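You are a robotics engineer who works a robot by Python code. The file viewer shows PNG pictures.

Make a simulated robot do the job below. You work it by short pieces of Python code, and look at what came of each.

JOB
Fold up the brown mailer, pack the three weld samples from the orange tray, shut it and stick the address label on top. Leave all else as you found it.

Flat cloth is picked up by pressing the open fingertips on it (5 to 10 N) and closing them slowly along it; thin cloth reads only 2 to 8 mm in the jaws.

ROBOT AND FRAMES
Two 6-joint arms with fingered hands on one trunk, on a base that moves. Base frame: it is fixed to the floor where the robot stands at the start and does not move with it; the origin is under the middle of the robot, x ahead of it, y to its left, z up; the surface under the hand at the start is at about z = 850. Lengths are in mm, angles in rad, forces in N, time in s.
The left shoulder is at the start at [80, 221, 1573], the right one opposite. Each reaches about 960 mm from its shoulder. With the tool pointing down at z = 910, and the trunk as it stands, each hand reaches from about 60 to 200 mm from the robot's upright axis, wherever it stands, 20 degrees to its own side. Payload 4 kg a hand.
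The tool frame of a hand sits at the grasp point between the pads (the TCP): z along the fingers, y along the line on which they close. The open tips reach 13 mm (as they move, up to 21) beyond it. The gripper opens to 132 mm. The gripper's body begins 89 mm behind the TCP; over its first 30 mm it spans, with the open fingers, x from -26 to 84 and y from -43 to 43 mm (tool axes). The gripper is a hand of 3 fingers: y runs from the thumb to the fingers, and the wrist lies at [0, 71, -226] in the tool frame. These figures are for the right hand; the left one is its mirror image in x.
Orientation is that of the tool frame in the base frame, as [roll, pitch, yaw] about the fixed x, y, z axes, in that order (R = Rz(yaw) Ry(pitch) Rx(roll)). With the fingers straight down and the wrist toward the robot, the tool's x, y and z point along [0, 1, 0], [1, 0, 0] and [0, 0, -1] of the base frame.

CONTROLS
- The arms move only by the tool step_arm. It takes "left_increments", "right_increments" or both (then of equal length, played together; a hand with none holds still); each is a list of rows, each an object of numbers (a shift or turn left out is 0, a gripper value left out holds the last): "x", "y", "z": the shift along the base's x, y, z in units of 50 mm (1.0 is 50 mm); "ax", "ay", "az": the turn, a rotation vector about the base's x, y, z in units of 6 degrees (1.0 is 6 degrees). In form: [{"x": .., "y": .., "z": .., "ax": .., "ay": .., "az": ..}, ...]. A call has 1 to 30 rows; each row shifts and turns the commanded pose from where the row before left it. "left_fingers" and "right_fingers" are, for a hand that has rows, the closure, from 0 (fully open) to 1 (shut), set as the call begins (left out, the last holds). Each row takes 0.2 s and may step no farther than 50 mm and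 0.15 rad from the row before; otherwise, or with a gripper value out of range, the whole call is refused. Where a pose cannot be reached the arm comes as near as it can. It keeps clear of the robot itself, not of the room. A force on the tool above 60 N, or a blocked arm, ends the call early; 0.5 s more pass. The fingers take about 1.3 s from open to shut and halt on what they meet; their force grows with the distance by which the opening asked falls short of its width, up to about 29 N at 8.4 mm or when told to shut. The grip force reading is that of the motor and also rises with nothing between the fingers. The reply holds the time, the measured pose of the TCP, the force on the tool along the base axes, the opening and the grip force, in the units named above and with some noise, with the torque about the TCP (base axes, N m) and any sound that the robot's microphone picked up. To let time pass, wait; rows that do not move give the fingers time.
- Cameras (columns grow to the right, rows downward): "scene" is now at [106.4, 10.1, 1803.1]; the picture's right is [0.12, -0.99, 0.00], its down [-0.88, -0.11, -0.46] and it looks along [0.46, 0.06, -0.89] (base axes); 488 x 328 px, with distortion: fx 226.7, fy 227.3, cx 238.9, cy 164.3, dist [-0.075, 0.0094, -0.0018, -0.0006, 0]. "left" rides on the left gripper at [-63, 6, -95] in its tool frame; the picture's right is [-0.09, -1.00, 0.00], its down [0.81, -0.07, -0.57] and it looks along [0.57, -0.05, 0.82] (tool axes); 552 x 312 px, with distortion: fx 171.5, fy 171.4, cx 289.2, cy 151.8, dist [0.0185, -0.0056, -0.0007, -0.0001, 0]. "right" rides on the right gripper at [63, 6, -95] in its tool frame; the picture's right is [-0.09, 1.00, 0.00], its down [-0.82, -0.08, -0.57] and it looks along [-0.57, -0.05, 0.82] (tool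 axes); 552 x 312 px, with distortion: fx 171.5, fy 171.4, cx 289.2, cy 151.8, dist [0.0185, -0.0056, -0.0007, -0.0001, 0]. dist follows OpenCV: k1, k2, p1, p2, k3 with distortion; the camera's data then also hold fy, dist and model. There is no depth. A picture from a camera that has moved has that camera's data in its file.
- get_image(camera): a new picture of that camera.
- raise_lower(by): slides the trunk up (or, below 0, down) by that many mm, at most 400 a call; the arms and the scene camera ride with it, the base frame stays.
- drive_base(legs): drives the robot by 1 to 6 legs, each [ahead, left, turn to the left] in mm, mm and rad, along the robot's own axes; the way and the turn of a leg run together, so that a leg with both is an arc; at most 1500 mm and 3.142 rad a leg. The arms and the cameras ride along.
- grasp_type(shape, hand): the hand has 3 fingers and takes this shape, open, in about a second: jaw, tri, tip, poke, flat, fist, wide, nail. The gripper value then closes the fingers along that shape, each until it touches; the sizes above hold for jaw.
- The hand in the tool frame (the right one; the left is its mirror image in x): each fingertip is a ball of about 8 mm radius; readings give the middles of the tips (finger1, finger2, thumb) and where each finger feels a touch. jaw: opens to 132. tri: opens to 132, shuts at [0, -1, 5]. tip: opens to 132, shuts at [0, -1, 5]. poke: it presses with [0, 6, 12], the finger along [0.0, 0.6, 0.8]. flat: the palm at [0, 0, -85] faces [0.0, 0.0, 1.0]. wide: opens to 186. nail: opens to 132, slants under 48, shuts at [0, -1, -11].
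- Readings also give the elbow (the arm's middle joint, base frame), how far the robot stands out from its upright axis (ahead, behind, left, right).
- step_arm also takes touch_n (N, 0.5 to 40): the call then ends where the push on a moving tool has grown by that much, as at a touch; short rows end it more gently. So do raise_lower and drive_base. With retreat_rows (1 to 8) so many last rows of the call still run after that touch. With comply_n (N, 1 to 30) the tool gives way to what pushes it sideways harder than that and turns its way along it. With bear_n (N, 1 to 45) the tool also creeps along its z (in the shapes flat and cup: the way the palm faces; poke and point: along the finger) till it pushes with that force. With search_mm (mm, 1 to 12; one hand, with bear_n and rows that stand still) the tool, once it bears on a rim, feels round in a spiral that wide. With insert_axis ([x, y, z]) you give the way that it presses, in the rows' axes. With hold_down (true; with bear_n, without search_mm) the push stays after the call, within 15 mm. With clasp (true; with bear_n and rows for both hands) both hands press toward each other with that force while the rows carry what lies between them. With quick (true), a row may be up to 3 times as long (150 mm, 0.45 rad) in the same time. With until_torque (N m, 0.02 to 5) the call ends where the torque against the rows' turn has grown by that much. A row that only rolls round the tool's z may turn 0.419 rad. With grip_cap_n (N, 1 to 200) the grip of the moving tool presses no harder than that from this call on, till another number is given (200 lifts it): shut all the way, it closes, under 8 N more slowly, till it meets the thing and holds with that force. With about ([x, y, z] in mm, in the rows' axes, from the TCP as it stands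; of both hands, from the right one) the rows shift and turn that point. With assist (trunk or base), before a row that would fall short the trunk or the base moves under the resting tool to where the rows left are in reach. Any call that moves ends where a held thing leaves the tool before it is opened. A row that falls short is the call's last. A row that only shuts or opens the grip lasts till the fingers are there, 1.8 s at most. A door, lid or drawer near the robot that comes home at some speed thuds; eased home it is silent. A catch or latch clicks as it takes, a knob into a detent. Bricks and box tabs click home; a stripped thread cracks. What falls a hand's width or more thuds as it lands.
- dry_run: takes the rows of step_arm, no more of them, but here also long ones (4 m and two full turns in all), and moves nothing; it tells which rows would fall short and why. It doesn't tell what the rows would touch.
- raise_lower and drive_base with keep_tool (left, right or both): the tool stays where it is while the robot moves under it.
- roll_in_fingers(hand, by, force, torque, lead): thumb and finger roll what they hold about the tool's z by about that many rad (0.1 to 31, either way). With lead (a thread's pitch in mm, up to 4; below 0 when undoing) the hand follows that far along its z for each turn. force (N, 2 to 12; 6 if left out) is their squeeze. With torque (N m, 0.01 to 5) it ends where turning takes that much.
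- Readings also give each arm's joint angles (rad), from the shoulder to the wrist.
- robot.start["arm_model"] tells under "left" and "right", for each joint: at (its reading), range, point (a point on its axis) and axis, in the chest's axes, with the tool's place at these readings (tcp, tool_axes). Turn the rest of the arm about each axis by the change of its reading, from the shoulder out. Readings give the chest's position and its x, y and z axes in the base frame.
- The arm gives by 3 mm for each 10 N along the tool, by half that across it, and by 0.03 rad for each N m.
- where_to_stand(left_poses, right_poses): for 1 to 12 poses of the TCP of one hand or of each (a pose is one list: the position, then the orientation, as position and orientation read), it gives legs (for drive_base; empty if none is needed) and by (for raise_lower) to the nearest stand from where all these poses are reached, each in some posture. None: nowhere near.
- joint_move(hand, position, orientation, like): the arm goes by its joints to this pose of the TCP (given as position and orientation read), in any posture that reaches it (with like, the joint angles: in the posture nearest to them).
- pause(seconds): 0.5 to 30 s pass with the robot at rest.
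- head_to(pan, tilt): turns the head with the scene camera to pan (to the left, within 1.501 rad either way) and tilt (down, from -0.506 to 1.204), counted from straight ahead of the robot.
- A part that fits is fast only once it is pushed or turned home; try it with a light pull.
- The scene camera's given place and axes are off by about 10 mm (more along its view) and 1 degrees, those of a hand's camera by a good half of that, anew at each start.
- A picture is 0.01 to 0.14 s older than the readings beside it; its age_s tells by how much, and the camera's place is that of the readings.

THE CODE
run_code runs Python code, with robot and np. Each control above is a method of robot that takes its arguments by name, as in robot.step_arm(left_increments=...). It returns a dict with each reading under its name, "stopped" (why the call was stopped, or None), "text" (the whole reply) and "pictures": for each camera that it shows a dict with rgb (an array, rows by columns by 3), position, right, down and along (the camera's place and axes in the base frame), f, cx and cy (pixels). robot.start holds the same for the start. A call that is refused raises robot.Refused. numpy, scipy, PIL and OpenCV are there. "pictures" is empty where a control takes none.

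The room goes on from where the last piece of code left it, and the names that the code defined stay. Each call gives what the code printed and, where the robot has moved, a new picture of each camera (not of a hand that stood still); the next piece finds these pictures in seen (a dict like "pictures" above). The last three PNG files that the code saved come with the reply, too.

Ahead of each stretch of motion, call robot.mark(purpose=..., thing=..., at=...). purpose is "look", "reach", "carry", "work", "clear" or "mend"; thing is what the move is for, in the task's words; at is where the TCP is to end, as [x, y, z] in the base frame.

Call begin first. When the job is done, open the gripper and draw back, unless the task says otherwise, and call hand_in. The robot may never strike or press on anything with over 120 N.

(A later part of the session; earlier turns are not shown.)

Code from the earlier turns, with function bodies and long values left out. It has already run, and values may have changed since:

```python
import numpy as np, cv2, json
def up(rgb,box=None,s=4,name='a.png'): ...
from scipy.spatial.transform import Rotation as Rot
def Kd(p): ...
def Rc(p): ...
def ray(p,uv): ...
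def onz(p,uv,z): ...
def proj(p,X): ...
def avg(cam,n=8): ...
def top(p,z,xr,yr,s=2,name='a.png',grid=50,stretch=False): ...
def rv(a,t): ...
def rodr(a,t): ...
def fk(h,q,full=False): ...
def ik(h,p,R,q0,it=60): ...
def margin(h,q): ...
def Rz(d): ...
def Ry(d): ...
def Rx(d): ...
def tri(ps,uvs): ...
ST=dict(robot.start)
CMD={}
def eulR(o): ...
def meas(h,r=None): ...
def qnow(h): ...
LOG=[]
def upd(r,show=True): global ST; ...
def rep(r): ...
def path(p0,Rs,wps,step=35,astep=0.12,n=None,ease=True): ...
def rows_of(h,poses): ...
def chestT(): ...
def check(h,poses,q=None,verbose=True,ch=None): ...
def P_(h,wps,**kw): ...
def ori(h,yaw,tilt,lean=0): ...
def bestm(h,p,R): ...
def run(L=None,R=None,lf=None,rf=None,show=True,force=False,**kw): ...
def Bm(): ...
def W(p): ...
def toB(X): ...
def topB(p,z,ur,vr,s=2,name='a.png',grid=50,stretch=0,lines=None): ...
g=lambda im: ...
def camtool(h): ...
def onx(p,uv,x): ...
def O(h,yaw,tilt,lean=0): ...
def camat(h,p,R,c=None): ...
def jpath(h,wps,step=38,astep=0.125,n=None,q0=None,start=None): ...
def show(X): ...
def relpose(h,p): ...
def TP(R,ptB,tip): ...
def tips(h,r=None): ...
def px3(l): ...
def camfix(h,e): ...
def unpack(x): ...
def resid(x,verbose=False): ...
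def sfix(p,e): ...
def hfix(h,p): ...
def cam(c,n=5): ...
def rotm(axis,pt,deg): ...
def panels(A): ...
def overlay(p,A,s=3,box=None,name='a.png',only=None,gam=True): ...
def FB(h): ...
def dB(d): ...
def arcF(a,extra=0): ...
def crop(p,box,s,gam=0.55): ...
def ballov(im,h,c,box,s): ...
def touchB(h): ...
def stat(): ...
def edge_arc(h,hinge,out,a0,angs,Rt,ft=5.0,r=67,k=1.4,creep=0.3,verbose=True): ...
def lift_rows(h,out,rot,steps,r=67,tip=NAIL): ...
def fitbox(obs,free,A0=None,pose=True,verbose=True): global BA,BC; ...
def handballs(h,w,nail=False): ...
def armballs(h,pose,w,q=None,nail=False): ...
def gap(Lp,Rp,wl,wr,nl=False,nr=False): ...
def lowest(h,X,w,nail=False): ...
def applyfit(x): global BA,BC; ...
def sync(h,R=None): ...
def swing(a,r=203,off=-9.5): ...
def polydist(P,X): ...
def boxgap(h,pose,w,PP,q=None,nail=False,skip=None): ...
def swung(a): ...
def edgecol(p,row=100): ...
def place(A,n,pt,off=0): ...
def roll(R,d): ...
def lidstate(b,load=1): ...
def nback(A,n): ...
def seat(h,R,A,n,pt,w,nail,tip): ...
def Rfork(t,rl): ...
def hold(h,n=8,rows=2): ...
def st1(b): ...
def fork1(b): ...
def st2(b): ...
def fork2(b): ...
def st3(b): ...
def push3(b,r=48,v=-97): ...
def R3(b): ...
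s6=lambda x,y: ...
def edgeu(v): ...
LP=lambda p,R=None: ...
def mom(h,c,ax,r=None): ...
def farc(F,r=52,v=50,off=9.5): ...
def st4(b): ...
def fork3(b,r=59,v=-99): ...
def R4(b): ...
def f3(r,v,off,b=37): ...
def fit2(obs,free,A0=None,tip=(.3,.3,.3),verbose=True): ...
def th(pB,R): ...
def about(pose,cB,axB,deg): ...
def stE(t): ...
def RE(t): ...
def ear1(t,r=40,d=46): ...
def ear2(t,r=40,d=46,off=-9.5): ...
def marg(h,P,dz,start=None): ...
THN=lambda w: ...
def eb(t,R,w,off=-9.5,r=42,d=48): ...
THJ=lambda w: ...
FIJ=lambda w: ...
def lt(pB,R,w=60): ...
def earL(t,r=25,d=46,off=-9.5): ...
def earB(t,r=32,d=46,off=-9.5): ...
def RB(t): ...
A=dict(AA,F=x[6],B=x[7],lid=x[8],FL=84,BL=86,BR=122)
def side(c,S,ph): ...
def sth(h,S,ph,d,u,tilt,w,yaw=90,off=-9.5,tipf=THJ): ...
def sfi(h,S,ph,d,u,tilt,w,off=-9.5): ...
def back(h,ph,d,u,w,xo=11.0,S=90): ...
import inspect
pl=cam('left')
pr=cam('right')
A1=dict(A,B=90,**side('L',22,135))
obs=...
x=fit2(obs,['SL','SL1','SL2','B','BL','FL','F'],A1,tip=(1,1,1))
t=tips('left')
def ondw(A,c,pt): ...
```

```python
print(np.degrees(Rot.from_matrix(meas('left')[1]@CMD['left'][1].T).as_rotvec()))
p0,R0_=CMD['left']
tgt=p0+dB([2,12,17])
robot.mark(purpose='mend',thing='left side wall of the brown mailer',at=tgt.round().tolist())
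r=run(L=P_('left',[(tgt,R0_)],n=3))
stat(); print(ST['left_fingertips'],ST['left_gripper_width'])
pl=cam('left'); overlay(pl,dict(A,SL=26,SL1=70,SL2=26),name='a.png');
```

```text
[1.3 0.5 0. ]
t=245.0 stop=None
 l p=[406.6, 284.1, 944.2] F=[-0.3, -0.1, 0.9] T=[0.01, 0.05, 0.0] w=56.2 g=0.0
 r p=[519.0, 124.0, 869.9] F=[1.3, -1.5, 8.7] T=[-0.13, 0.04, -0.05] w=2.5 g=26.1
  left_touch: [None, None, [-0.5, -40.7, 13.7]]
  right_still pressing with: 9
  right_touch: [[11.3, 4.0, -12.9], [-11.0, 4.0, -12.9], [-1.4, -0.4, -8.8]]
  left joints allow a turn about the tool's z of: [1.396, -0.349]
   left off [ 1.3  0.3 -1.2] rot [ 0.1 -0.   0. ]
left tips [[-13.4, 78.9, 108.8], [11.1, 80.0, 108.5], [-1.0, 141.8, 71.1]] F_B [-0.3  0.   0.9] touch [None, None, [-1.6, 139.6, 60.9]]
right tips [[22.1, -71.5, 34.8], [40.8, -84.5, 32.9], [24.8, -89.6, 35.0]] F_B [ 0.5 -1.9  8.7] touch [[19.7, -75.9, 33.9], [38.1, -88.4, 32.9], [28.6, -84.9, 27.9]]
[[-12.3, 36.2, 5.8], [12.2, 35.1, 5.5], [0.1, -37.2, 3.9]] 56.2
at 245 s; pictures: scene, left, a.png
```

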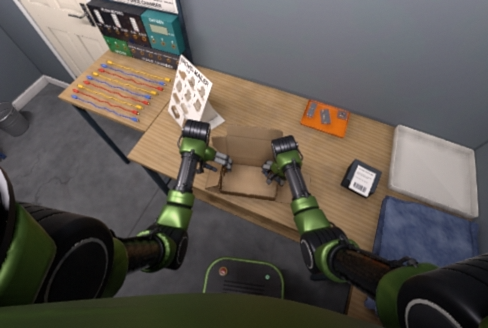

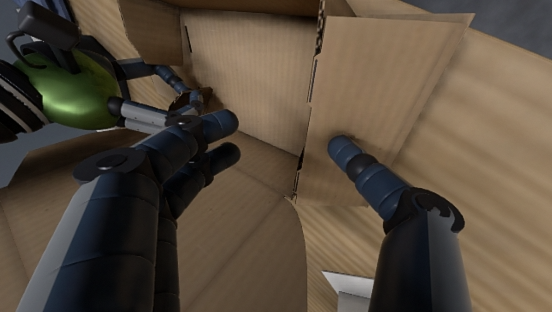

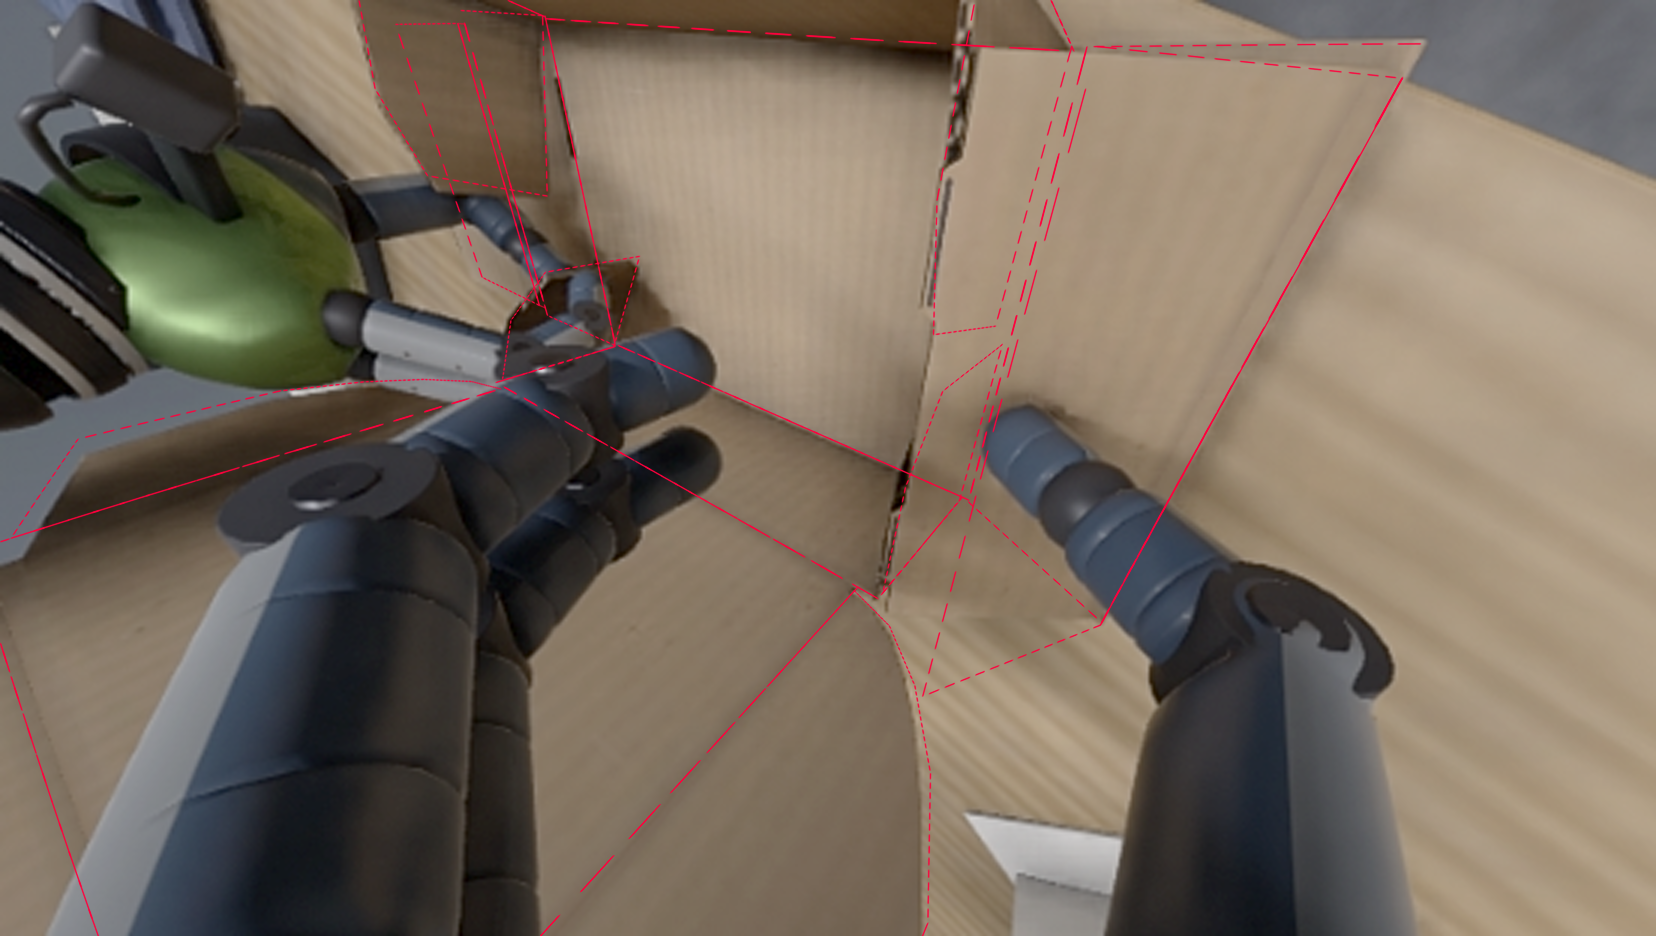

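```python
r=upd(robot.pause(seconds=0.5)); stat()
pl=cam('left'); pr=cam('right')
overlay(pl,None,s=6,box=(270,0,530,230),name='b.png')
obs=[(pl,'SL',(-75,183.5,0),(1427,40)),(pl,'SL2',(-67.5,256,-1),(975,48)),(pl,'SL2',(67.5,256,-1),(885,610)),(pl,'SL2',(-70,190,-1),(1407,76)),
 (pl,'SL2',((70,190,-1),(67.5,256,-1)),(1060,623)),(pl,'SL1',((-70,187,-1),(70,187,-1)),(1290,282)),(pl,'SL1',((-70,187,-1),(70,187,-1)),(1172,497)),
 (pl,'base',((-74,-100),(-74,100)),(600,30)),(pl,'base',((-74,-100),(-74,100)),(900,48)),(pl,'base',((74,-100),(74,100)),(760,422)),(pl,'base',((74,-100),(74,100)),(885,475)),
 (pl,'base',(-54,-109.3),(557,78)),(pl,'base',(-24,-109.3),(574,157))]
x=fit2(obs,['SL','SL1','SL2'],dict(A,SL=26,SL1=80,SL2=30),tip=(1,1,1))
A1=dict(A,SL=x[6],SL1=x[7],SL2=x[8]); print(ondw(A1,'L',tips('left')[2]),panels(A1)['SL2'])
```

```text
t=245.6 stop=None
 l p=[406.6, 284.2, 944.0] F=[0.2, 0.6, 1.3] T=[0.06, 0.02, -0.03] w=56.4 g=0.0
 r p=[519.0, 124.0, 869.9] F=[1.2, -1.7, 8.8] T=[-0.1, -0.01, -0.04] w=2.5 g=25.6
  left_mean force: [0.13, 0.1, 1.2]
  left_touch: [None, None, [-1.5, -40.1, 13.3]]
  right_mean force: [0.62, -1.76, 8.48]
  right_still pressing with: 9
  right_touch: [[12.9, 3.3, -13.0], [-10.9, 4.2, -13.1], [-1.5, 0.5, -7.9]]
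left tips [[-13.4, 78.9, 108.5], [11.1, 80.0, 108.3], [-0.9, 142.0, 70.9]] F_B [0.4 0.5 1.3] touch [None, None, [-2.5, 139.4, 61.4]]
right tips [[22.1, -71.5, 34.8], [40.8, -84.5, 32.9], [24.8, -89.6, 35.0]] F_B [ 0.3 -2.1  8.8] touch [[18.0, -75.5, 33.8], [38.1, -88.3, 33.2], [29.4, -83.9, 27.4]]
shift [0.8 0.7 0.1] pitch,roll,lift [ 0.9 -0.1  2.4] {'SL': 27.0, 'SL1': 79.0, 'SL2': 44.6} res [-0.5  0.1  1.   0.2 -0.4 -0.4 -1.1 -0.6  2.7  1.   0.8  1.1  1.1  1.5
  0.7  0.5  0.5  0.1  0.3]
(np.float64(44.280938927937164), np.float64(-12.714539774794265)) [[-70.  174.3  38.1]
 [ 70.  174.3  38.1]
 [ 67.5 116.8  70.5]
 [-67.5 116.8  70.5]]
at 246 s; pictures: scene, b.png
```

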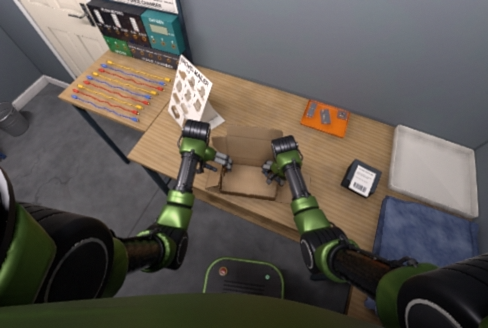

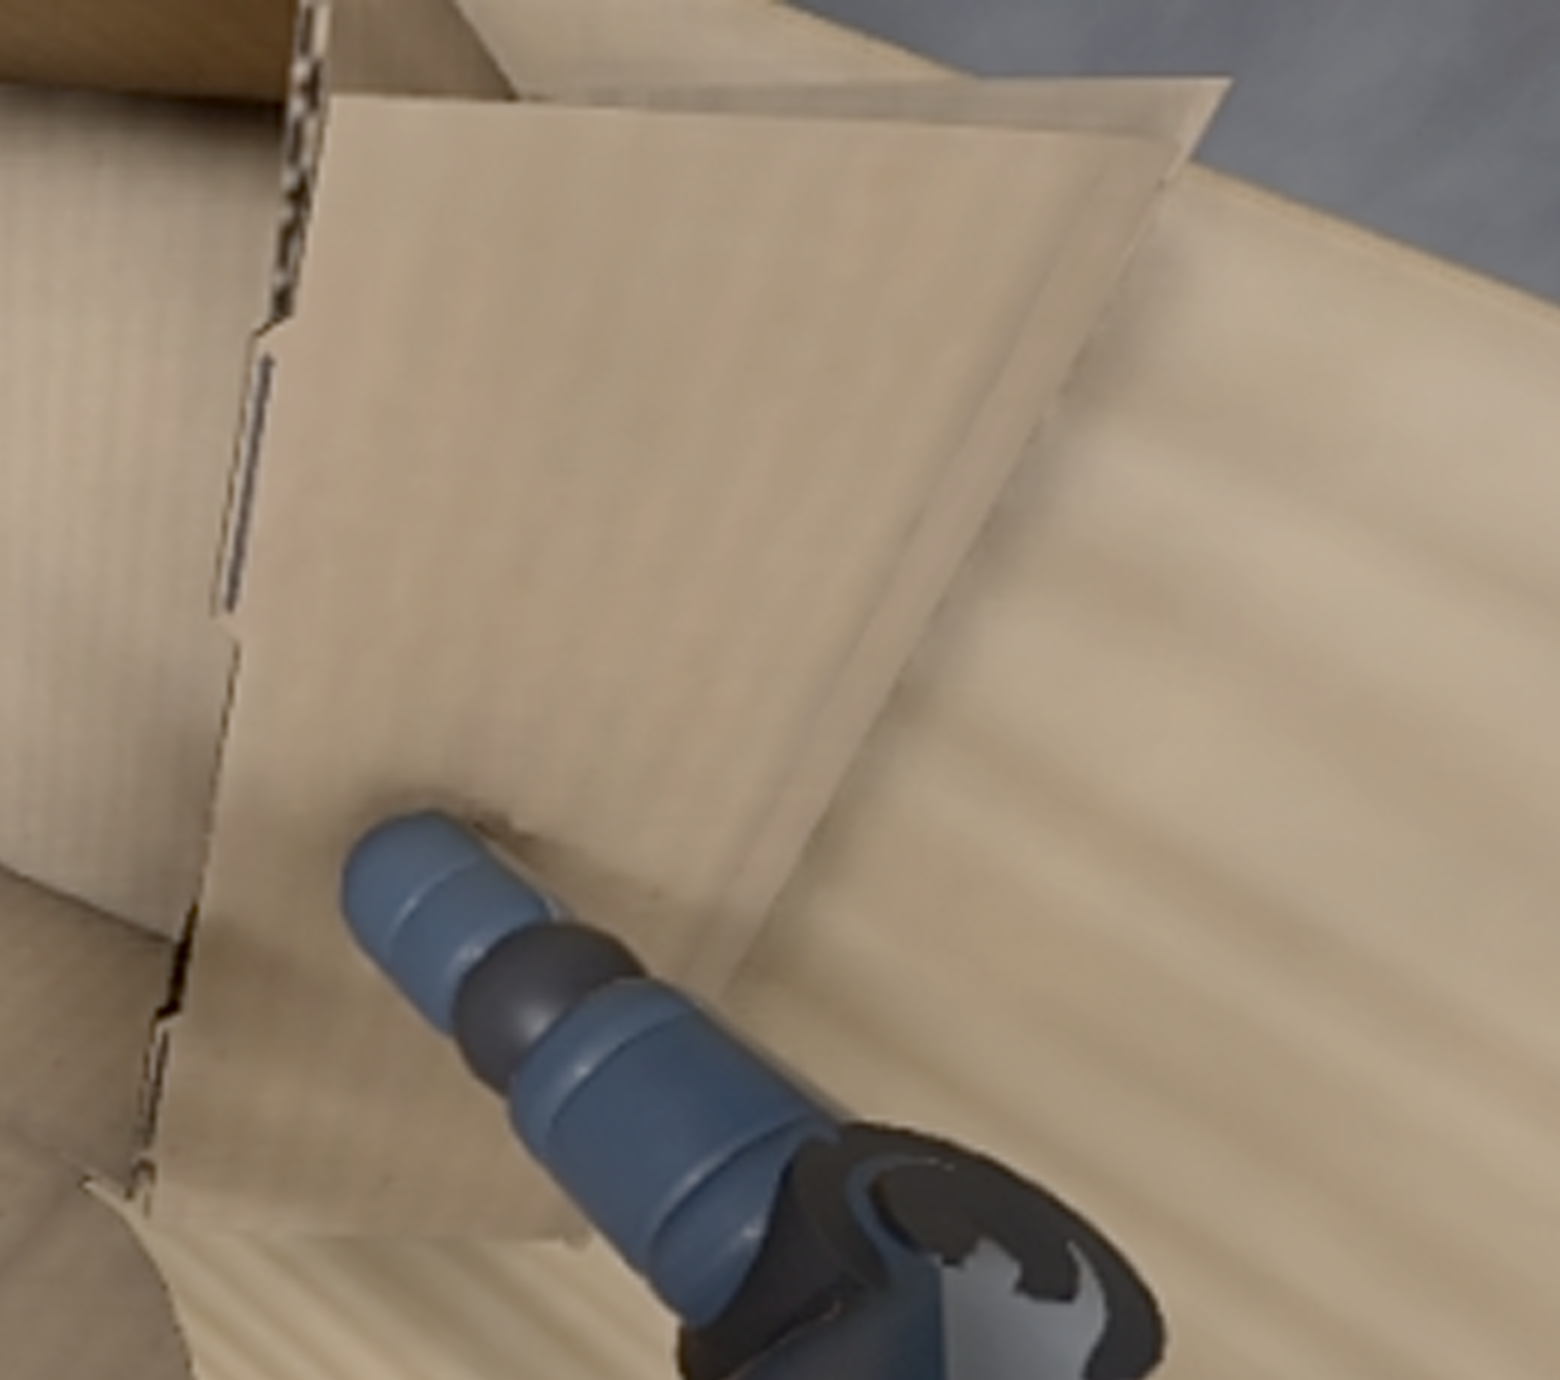

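```python
A.update(SL=27,SL1=79,SL2=44)
w=56
wps=[lt((-1,161,83),O('left',90,40),w),lt((-1,182,80),O('left',90,53),w),lt((-1,202,56),O('left',90,62),w),lt((-1,204,36),O('left',90,63),w)]
X=P_('left',wps,step=22)
qs,bad,_=check('left',X)
for ph in (110,95,75):
    PP={k:v for k,v in panels(dict(A,**side('L',28,ph))).items() if k in('SL','SL2','DL','FL','BL')}
    print(ph,[boxgap('left',p,w,PP,q)['SL2'] for p,q in zip(X,qs)],[boxgap('left',p,w,PP,q)['DL'] for p,q in zip(X,qs)])
robot.mark(purpose='mend',thing='left side wall of the brown mailer',at=X[-1][0].round().tolist())
r=run(L=X); stat()
pl=cam('left'); overlay(pl,dict(A,SL=28,SL1=65,SL2=30),name='a.png');
```

```text
left n 6 min margin 0.25 bad [] q [0.37, 0.23, 1.22, 0.37, -1.62, -1.98]
110 [8, 17, 23, 24, 22, 19] [45, 44, 45, 48, 51, 55]
95 [-3, 7, 15, 19, 21, 18] [45, 44, 45, 48, 51, 55]
75 [-6, -8, 1, 10, 8, -2] [45, 44, 45, 48, 51, 55]
t=247.5 stop=None
 l p=[372.4, 355.3, 921.5] F=[-0.4, -0.2, 0.7] T=[-0.07, -0.01, 0.0] w=55.6 g=0.0
 r p=[519.0, 123.9, 869.8] F=[0.2, -1.4, 8.6] T=[-0.11, 0.04, -0.07] w=2.8 g=26.4
  left_touch: [[-11.9, 32.6, 11.9], [11.3, 32.0, 11.9], None]
  right_still pressing with: 9
  right_touch: [[11.8, 4.1, -13.3], [-10.9, 3.3, -12.9], [-2.3, -0.4, -8.6]]
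  left joints allow a turn about the tool's z of: [1.047, -0.873]
   left off [0.3 0.7 0.7] rot [-0.2 -0.2  0.1]
left tips [[-11.9, 171.4, 102.3], [11.7, 170.8, 100.5], [-0.1, 204.0, 36.7]] F_B [-0.4 -0.   0.7] touch [[-12.3, 166.2, 95.3], [10.9, 166.5, 94.8], None]
right tips [[22.1, -71.6, 34.7], [40.7, -84.6, 32.8], [24.8, -89.7, 34.9]] F_B [-0.4 -1.3  8.6] touch [[19.2, -75.7, 34.3], [37.6, -89.0, 32.5], [29.4, -85.4, 27.5]]
at 247 s; pictures: scene, left, a.png
```

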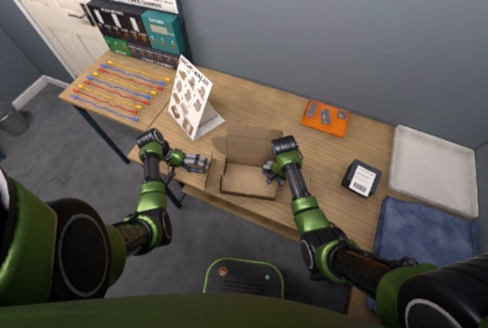

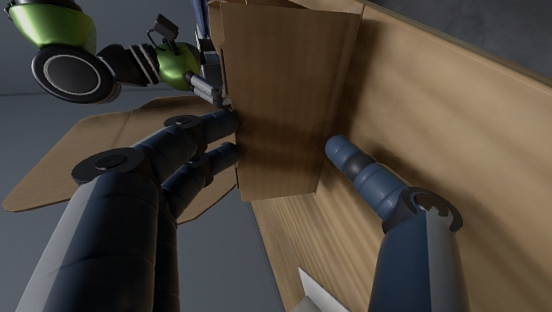

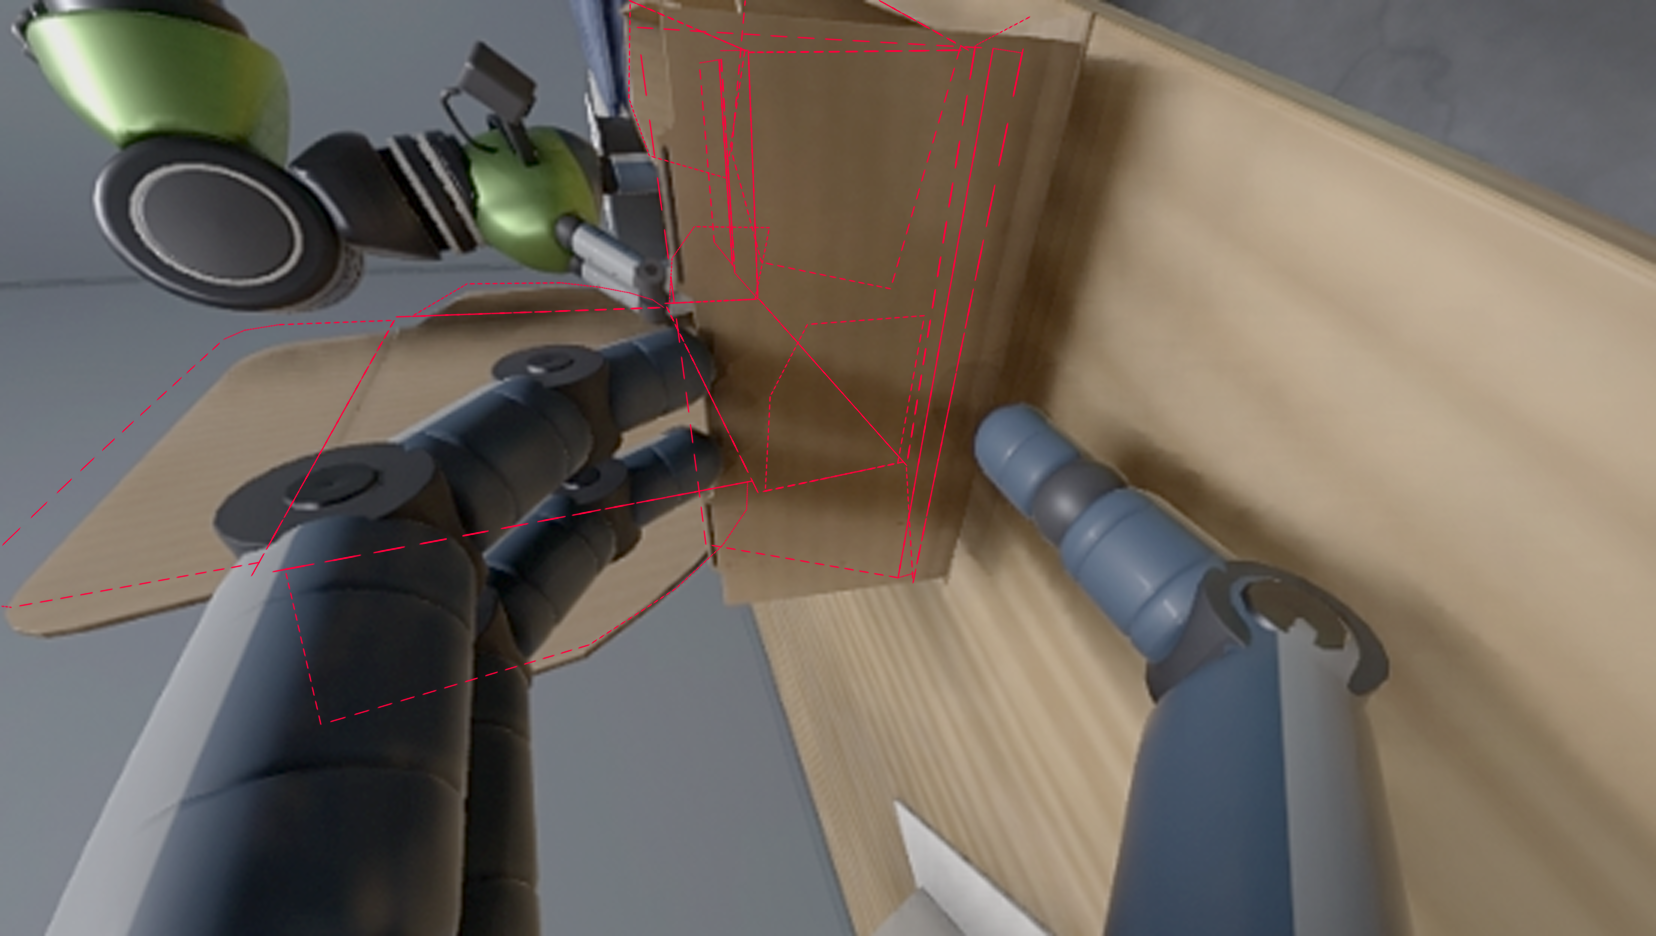

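```python
obs=[(pl,'SL',(-75,183.5,0),(1092,14)),(pl,'SL2',(67.5,256,-1),(723,604)),(pl,'SL2',((-70,190,-1),(-67.5,256,-1)),(700,7)),(pl,'SL2',((-70,190,-1),(-67.5,256,-1)),(1040,38)),
 (pl,'SL2',((70,190,-1),(67.5,256,-1)),(900,585)),(pl,'SL',(75,183.5,0),(948,584)),(pl,'SL2',((-67.5,256,-1),(67.5,256,-1)),(668,110)),(pl,'SL2',((-67.5,256,-1),(67.5,256,-1)),(708,420)),
 (pl,'F',(-141,-112.5),(625,8)),(pl,'SL',((-75,115.5,0),(-75,183.5,0)),(890,5)),(pl,'lid',(288,-104.5),(398,330)),(pl,'tuck',(346,93),(15,632))]
x=fit2(obs,['SL','SL1','SL2','lid','tuck'],dict(A,SL=20,SL1=65,SL2=30),tip=(1,1,1))
A1=dict(A,SL=x[6],SL1=x[7],SL2=x[8]); print([ondw(A1,'L',t) for t in tips('left')],panels(A1)['SL2'],panels(A1)['SL'])
overlay(pl,A1,s=5,box=(170,0,420,230),name='a.png',only=['SL','SL1','SL2']);
```

```text
shift [ 0.4 -0.2  0.6] pitch,roll,lift [0.2 1.2 1.6] {'SL': 14.2, 'SL1': 79.6, 'SL2': 7.3, 'lid': -2.5, 'tuck': -9.2} res [-0.5 -1.   1.   0.1  0.4  0.5 -0.3 -0.9  0.   1.2 -0.4  0.7 -0.9 -9.6
  1.7 -0.9 -0.4  0.7]
[(np.float64(78.61536527203901), np.float64(-5.508256024996515)), (np.float64(76.90133194152783), np.float64(-4.595615403006834)), (np.float64(7.9369195436010775), np.float64(-24.945854319316982))] [[-70.  181.   24.1]
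 [ 70.  181.   24.1]
 [ 67.5 168.4  88.9]
 [-67.5 168.4  88.9]] [[-75.  115.5   1. ]
 [ 75.  115.5   1. ]
 [ 75.  181.4  17.6]
 [-75.  181.4  17.6]]
at 247 s; pictures: a.png
```

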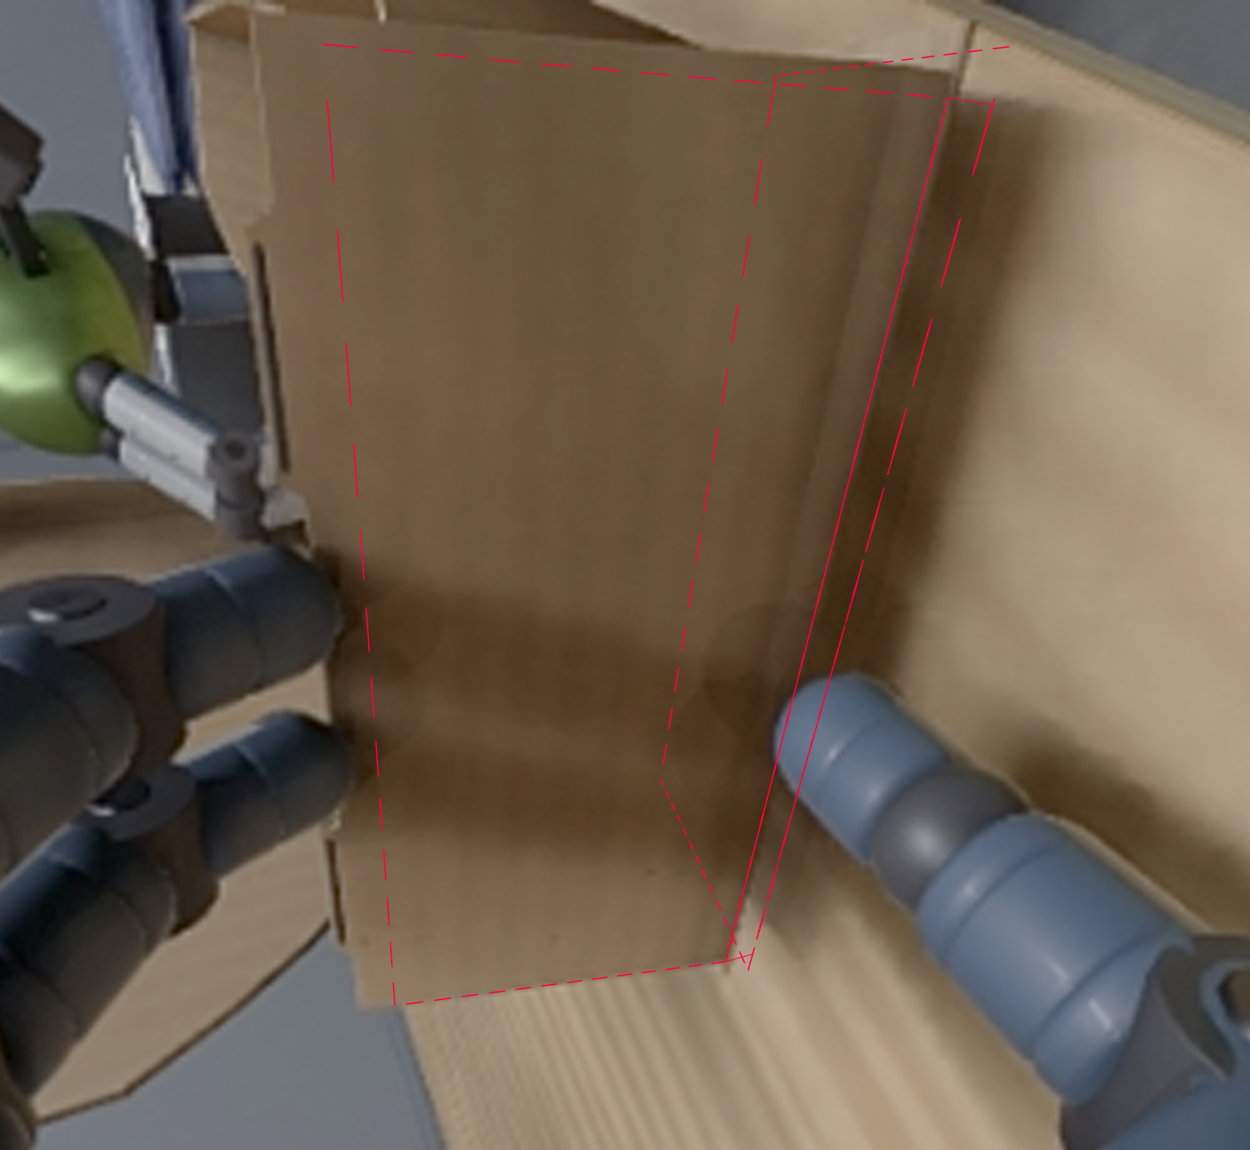

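```python
def side2(c,S,ph,p1=80): return {'S'+c:S,'S'+c+'1':min(p1,ph),'S'+c+'2':ph-min(p1,ph)}
def cgrip(h,S,ph,do,w,u=0,p1=80,off=9.5,gapT=0):
    c='L' if h=='left' else 'R'; s=1 if h=='left' else -1; Aa=side2(c,S,ph,p1)
    T=place(Aa,'S'+c,(u,s*(115.5+do)),-off-gapT)
    ds=np.arange(10,75,.25); Fp=np.array([place(Aa,'S'+c+'2',(u,s*(190+d)),-off) for d in (0,1)]); Fp=Fp[0]+np.outer(ds,Fp[1]-Fp[0])
    i=np.argmin(np.abs(np.linalg.norm(Fp-T,axis=1)-(w+17))); D=Fp[i]-T
    tau=np.degrees(np.arctan2(D[2],-s*D[1])); R=O(h,90,tau)
    return (TP(R,T,THJ(w)),R),(round(float(ds[i]),1),round(float(tau),1),T.round(0).tolist(),Fp[i].round(0).tolist())
w=56
wps=[lt((-1,224,30),O('left',90,65),w),lt((-1,222,15),O('left',90,66),w),lt((-1,192,14),O('left',90,66),w)]
for S,ph,do in [(25,100,66),(37,99,63),(50,98,60),(63,97,56),(76,97,53),(87,98,50)]:
    P,inf=cgrip('left',S,ph,do,w); wps.append(P); print(S,inf)
X=P_('left',wps,step=17,astep=.1)
qs,bad,_=check('left',X)
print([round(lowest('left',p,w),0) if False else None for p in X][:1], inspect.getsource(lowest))
PP={k:v for k,v in panels(A).items() if k in('DL','FL','BL','lid','B','F')}
for p,q in zip(X,qs): 
    Bq=armballs('left',p,w,q); print(toB(p[0]).round(0),boxgap('left',p,w,PP,q),'low',(Bq[:,2]-Bq[:,3]).min().round(0)-850)
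print(gap([X[-1]],[meas('right')],w,2,False,True) if True else '')
```

```text
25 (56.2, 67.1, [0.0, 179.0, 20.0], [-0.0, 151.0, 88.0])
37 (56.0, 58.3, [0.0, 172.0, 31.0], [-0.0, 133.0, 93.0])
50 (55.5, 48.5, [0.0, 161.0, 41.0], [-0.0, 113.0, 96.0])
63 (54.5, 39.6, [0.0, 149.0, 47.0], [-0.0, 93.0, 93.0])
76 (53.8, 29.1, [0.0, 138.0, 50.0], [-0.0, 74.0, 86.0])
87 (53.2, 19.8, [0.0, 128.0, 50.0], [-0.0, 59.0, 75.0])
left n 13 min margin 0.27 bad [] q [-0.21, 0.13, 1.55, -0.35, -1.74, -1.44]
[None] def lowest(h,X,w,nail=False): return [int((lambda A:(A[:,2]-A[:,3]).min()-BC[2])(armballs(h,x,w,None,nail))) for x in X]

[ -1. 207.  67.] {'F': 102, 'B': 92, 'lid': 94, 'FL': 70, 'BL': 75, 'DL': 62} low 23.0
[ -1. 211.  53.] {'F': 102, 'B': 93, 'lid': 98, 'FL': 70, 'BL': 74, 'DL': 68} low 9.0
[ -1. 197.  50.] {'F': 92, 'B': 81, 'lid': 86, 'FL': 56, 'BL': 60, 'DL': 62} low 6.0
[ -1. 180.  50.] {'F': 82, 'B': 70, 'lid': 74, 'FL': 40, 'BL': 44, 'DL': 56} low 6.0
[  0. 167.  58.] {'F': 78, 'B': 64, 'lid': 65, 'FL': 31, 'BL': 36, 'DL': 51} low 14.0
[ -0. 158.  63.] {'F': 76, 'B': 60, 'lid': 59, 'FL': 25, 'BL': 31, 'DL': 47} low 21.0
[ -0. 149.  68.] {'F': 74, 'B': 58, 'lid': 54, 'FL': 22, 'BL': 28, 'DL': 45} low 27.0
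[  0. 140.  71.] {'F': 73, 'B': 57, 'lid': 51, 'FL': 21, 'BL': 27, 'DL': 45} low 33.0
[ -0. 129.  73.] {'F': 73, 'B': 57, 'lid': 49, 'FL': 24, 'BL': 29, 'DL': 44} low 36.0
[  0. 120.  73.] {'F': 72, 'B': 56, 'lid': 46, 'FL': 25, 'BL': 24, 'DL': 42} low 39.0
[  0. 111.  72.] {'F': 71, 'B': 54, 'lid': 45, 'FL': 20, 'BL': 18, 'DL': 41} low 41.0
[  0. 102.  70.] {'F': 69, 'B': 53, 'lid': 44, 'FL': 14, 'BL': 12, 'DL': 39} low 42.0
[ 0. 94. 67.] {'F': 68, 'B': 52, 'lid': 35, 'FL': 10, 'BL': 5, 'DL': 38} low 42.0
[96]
at 247 s; pictures: none, as the robot has not moved
```

```python
robot.mark(purpose='work',thing='left side wall of the brown mailer',at=X[-1][0].round().tolist())
r=run(L=X[:7]); stat(); print(ST['left_fingertips'])
pl=cam('left'); overlay(pl,dict(A,**side2('L',43,99)),name='a.png');
```

```text
t=249.4 stop=None
 l p=[390.8, 323.3, 920.7] F=[-9.6, 11.0, 8.2] T=[0.43, 0.34, 0.12] w=56.1 g=0.0
 r p=[520.3, 123.0, 870.0] F=[5.1, -6.7, 9.6] T=[-0.12, 0.11, -0.24] w=2.6 g=26.0
  left_touch: [[-7.4, 37.3, 13.5], [6.3, 36.9, 14.0], [-0.2, -35.1, 8.2]]
  right_still pressing with: 9
  right_touch: [[11.5, 5.9, -12.0], [-11.4, 3.6, -12.9], [-5.3, -1.2, -9.0]]
  left joints allow a turn about the tool's z of: [1.047, -0.698]
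   left off [-0.7  5.9  3. ] rot [0.9 0.3 0.4]
left tips [[-9.3, 129.5, 97.5], [14.3, 129.3, 95.6], [2.3, 173.0, 38.6]] F_B [-3.8 14.1  8.2] touch [[-5.3, 121.5, 92.6], [8.4, 121.4, 92.0], [1.8, 169.1, 37.8]]
right tips [[23.9, -70.6, 34.6], [42.1, -86.7, 32.9], [23.8, -91.5, 34.9]] F_B [ 1.6 -8.3  9.6] touch [[21.5, -75.4, 34.0], [39.0, -90.4, 32.9], [32.1, -89.2, 27.7]]
[[-11.4, 36.5, 4.1], [12.2, 35.1, 5.5], [0.4, -36.8, 4.6]]
at 249 s; pictures: scene, left, a.png
```

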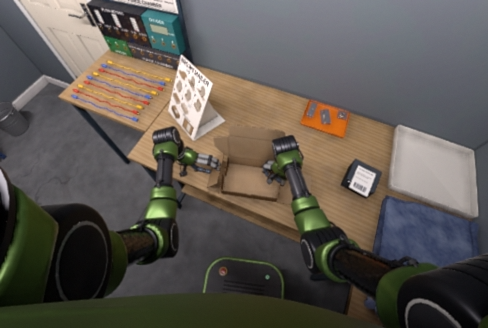

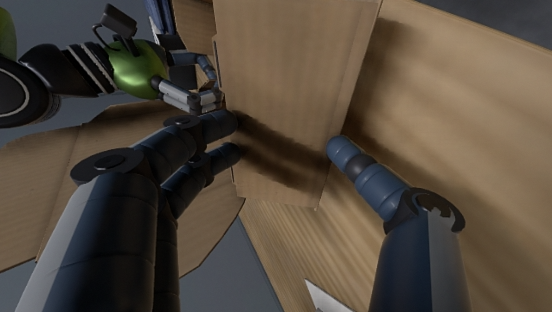

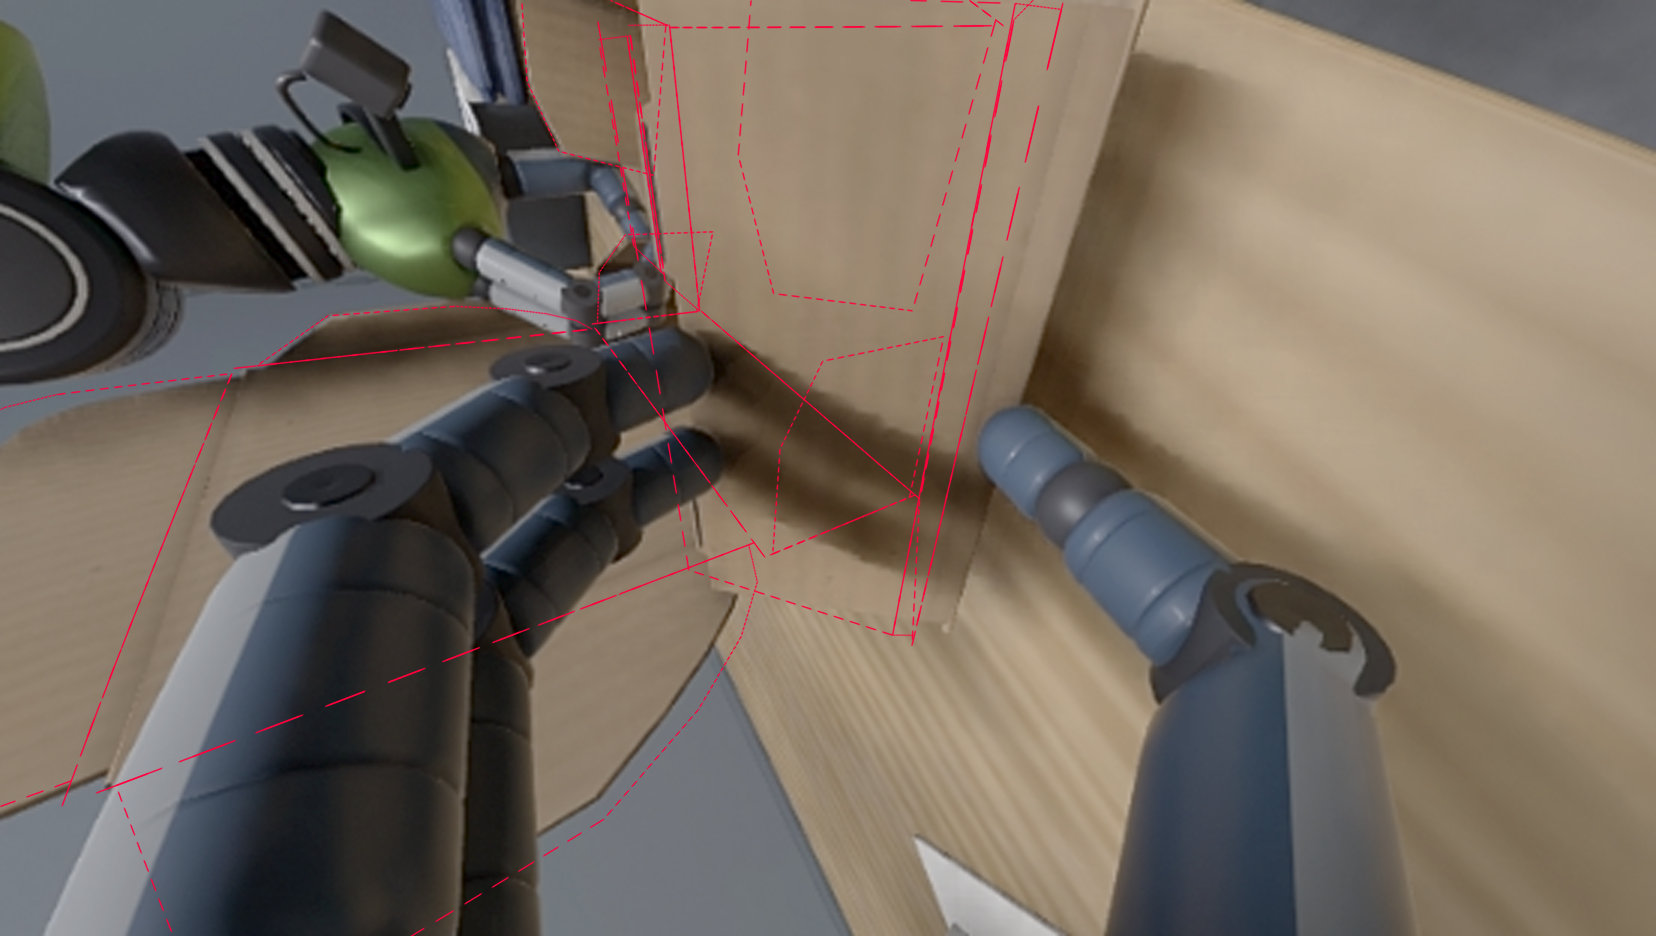

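```python
pr=cam('right'); ps=cam('scene')
obs=[(pl,'SL2',(67.5,256,-1),(712,588)),(pl,'SL2',((70,190,-1),(67.5,256,-1)),(900,620)),(pl,'SL',(75,183.5,0),(948,632)),(pl,'SL2',((-67.5,256,-1),(67.5,256,-1)),(643,50)),(pl,'SL2',((-67.5,256,-1),(67.5,256,-1)),(676,295)),
 (pl,'SL1',(-70,184,-1),(1137,8)),(pl,'SL1',((-70,184,-1),(70,184,-1)),(1030,375)),(pl,'SL2',(-24,256,-1),(672,272)),
 (pl,'FR',(-124,-182),(560,152)),(pl,'FR',(-137,-156),(530,88)),(pl,'lid',(144,104.5),(737,595)),(pl,'lid',(288,104.5),(108,775)),(pl,'lid',(288,-104.5),(243,375))]
overlay(pr,A,name='b.png'); overlay(ps,dict(A,**side2('L',33,105)),s=6,box=(110,110,330,250),name='c.png')
x=fit2(obs,['SL','SL1','SL2','lid','B','FR'],dict(A,SL=33,SL1=80,SL2=20),tip=(1,1,1))
```

```text
shift [ 2.1 -7.7  1. ] pitch,roll,lift [ 1.6 -0.1  0.7] {'SL': 27.4, 'SL1': 97.5, 'SL2': 5.9, 'lid': 33.2, 'B': 66.2, 'FR': 104.5} res [-1.3  1.5  0.4  0.1  0.9  1.9  0.4 -0.6 -0.4 -1.5  1.1  0.3 -0.1  0.5
 -1.4 -1.9  3.1 -4.3 -0.5  0.2  3.5 -0.2]
at 249 s; pictures: b.png, c.png
```

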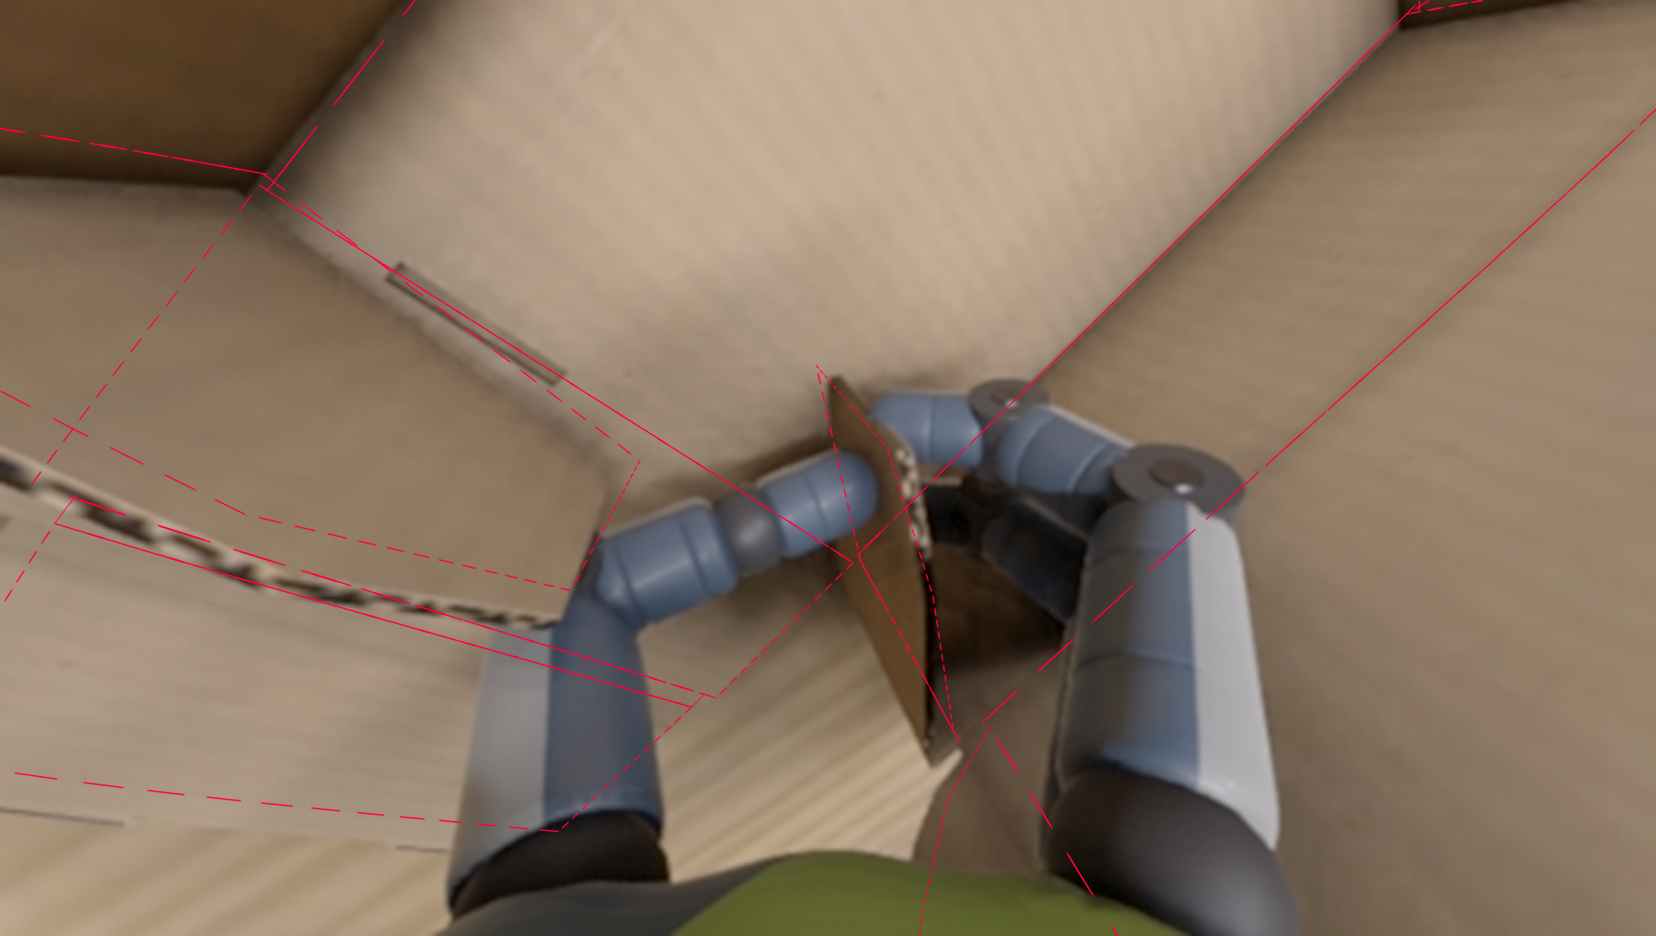

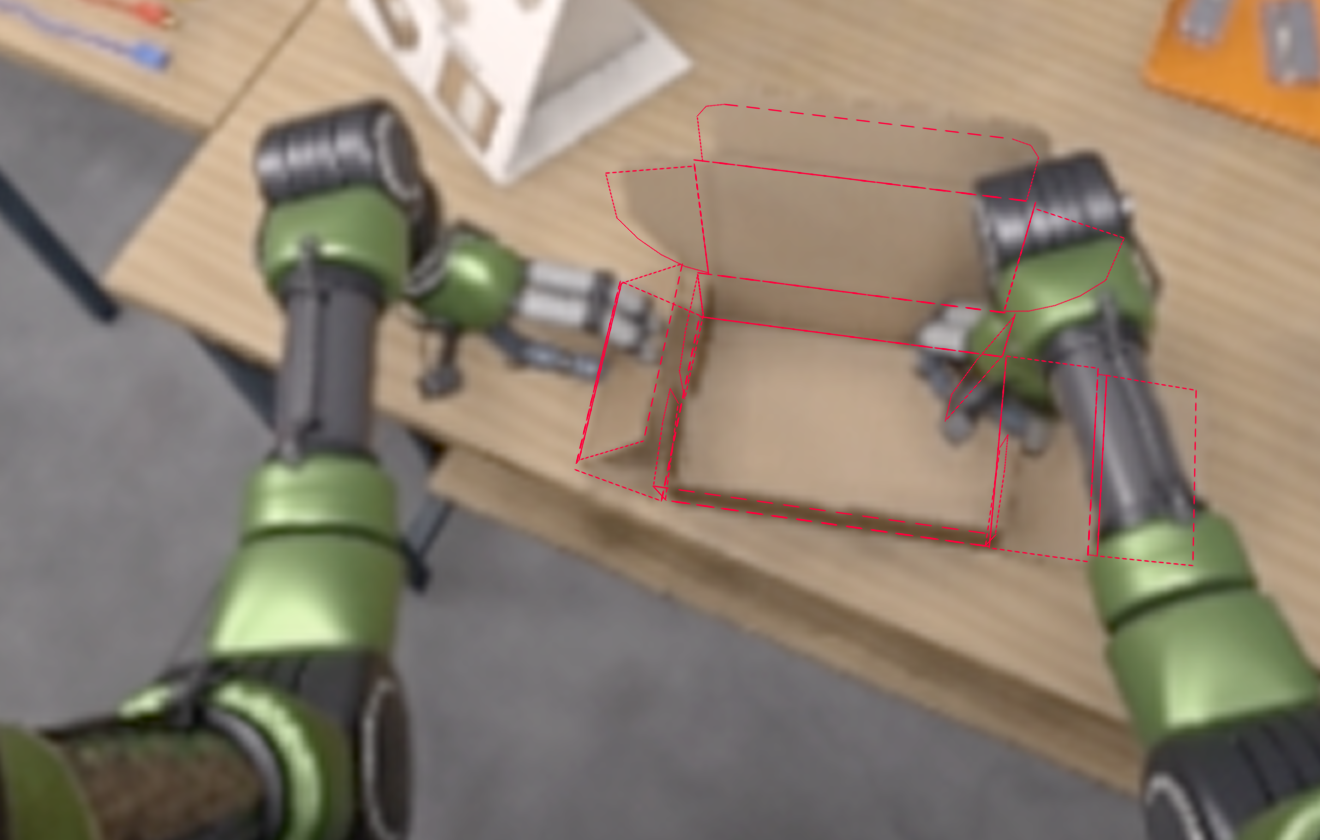

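```python
def tilt_of(h,R): 
    z=Bm().T@R[:,2]; s=1 if h=='left' else -1
    return np.degrees(np.arctan2(-s*z[1],-z[2]))
pm,Rm=meas('left'); t0=tilt_of('left',Rm); print(t0,tilt_of('left',CMD['left'][1]))
w=42
Fc=toB(pm+Rm@FIJ(w)); R1=O('left',90,t0-4)
tgt=(TP(R1,Fc+np.array([-1.5,2,1]),FIJ(w)),R1)
print(Fc,toB(tgt[0]+R1@THJ(w)))
robot.mark(purpose='mend',thing='left side wall of the brown mailer',at=tgt[0].round().tolist())
r=run(L=P_('left',[tgt],n=2),lf=1-w/132); stat(); print(ST['left_fingertips'])
pl=cam('left'); pr=cam('right'); overlay(pl,None,name='a.png'); overlay(pr,A,name='b.png');
```

```text
53.20341366832451 54.16623690019376
[  2.1 133.3  91. ] [  0.6 174.4  47.8]
t=250.9 stop=stopped in row 2 (left hand): the held thing left the tool; the commanded pose is now the measured one
 l p=[390.1, 326.7, 923.0] F=[-0.2, -0.1, 0.3] T=[-0.01, 0.0, 0.01] w=42.9 g=0.0
 r p=[519.8, 123.4, 869.8] F=[2.2, -3.0, 8.4] T=[-0.11, 0.04, -0.1] w=2.4 g=26.1
  left_touch: [None, [12.0, 29.0, 15.1], None]
  right_still pressing with: 9
  right_touch: [[12.1, 3.9, -11.5], [-11.1, 2.9, -13.2], [-5.2, -1.1, -9.6]]
  left joints allow a turn about the tool's z of: [1.047, -0.698]
  stopped in row 2 (left hand): the held thing left the tool; the commanded pose is now the measured one
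   left off [ 2.   1.  -0.2] rot [-0.3 -0.1 -0.2]
left tips [[-9.6, 133.4, 94.1], [14.8, 135.7, 91.5], [2.7, 174.7, 47.5]] F_B [-0.2 -0.   0.3] touch [None, [14.7, 127.7, 85.4], None]
right tips [[22.5, -71.8, 34.2], [41.9, -86.1, 32.7], [23.6, -91.1, 34.6]] F_B [ 0.7 -3.7  8.4] touch [[19.7, -75.9, 32.6], [38.0, -90.3, 32.6], [31.7, -88.7, 28.0]]
[[-12.4, 32.0, 5.2], [12.0, 28.5, 5.0], [-0.2, -30.3, 3.9]]
at 251 s; pictures: scene, left, a.png, b.png
```

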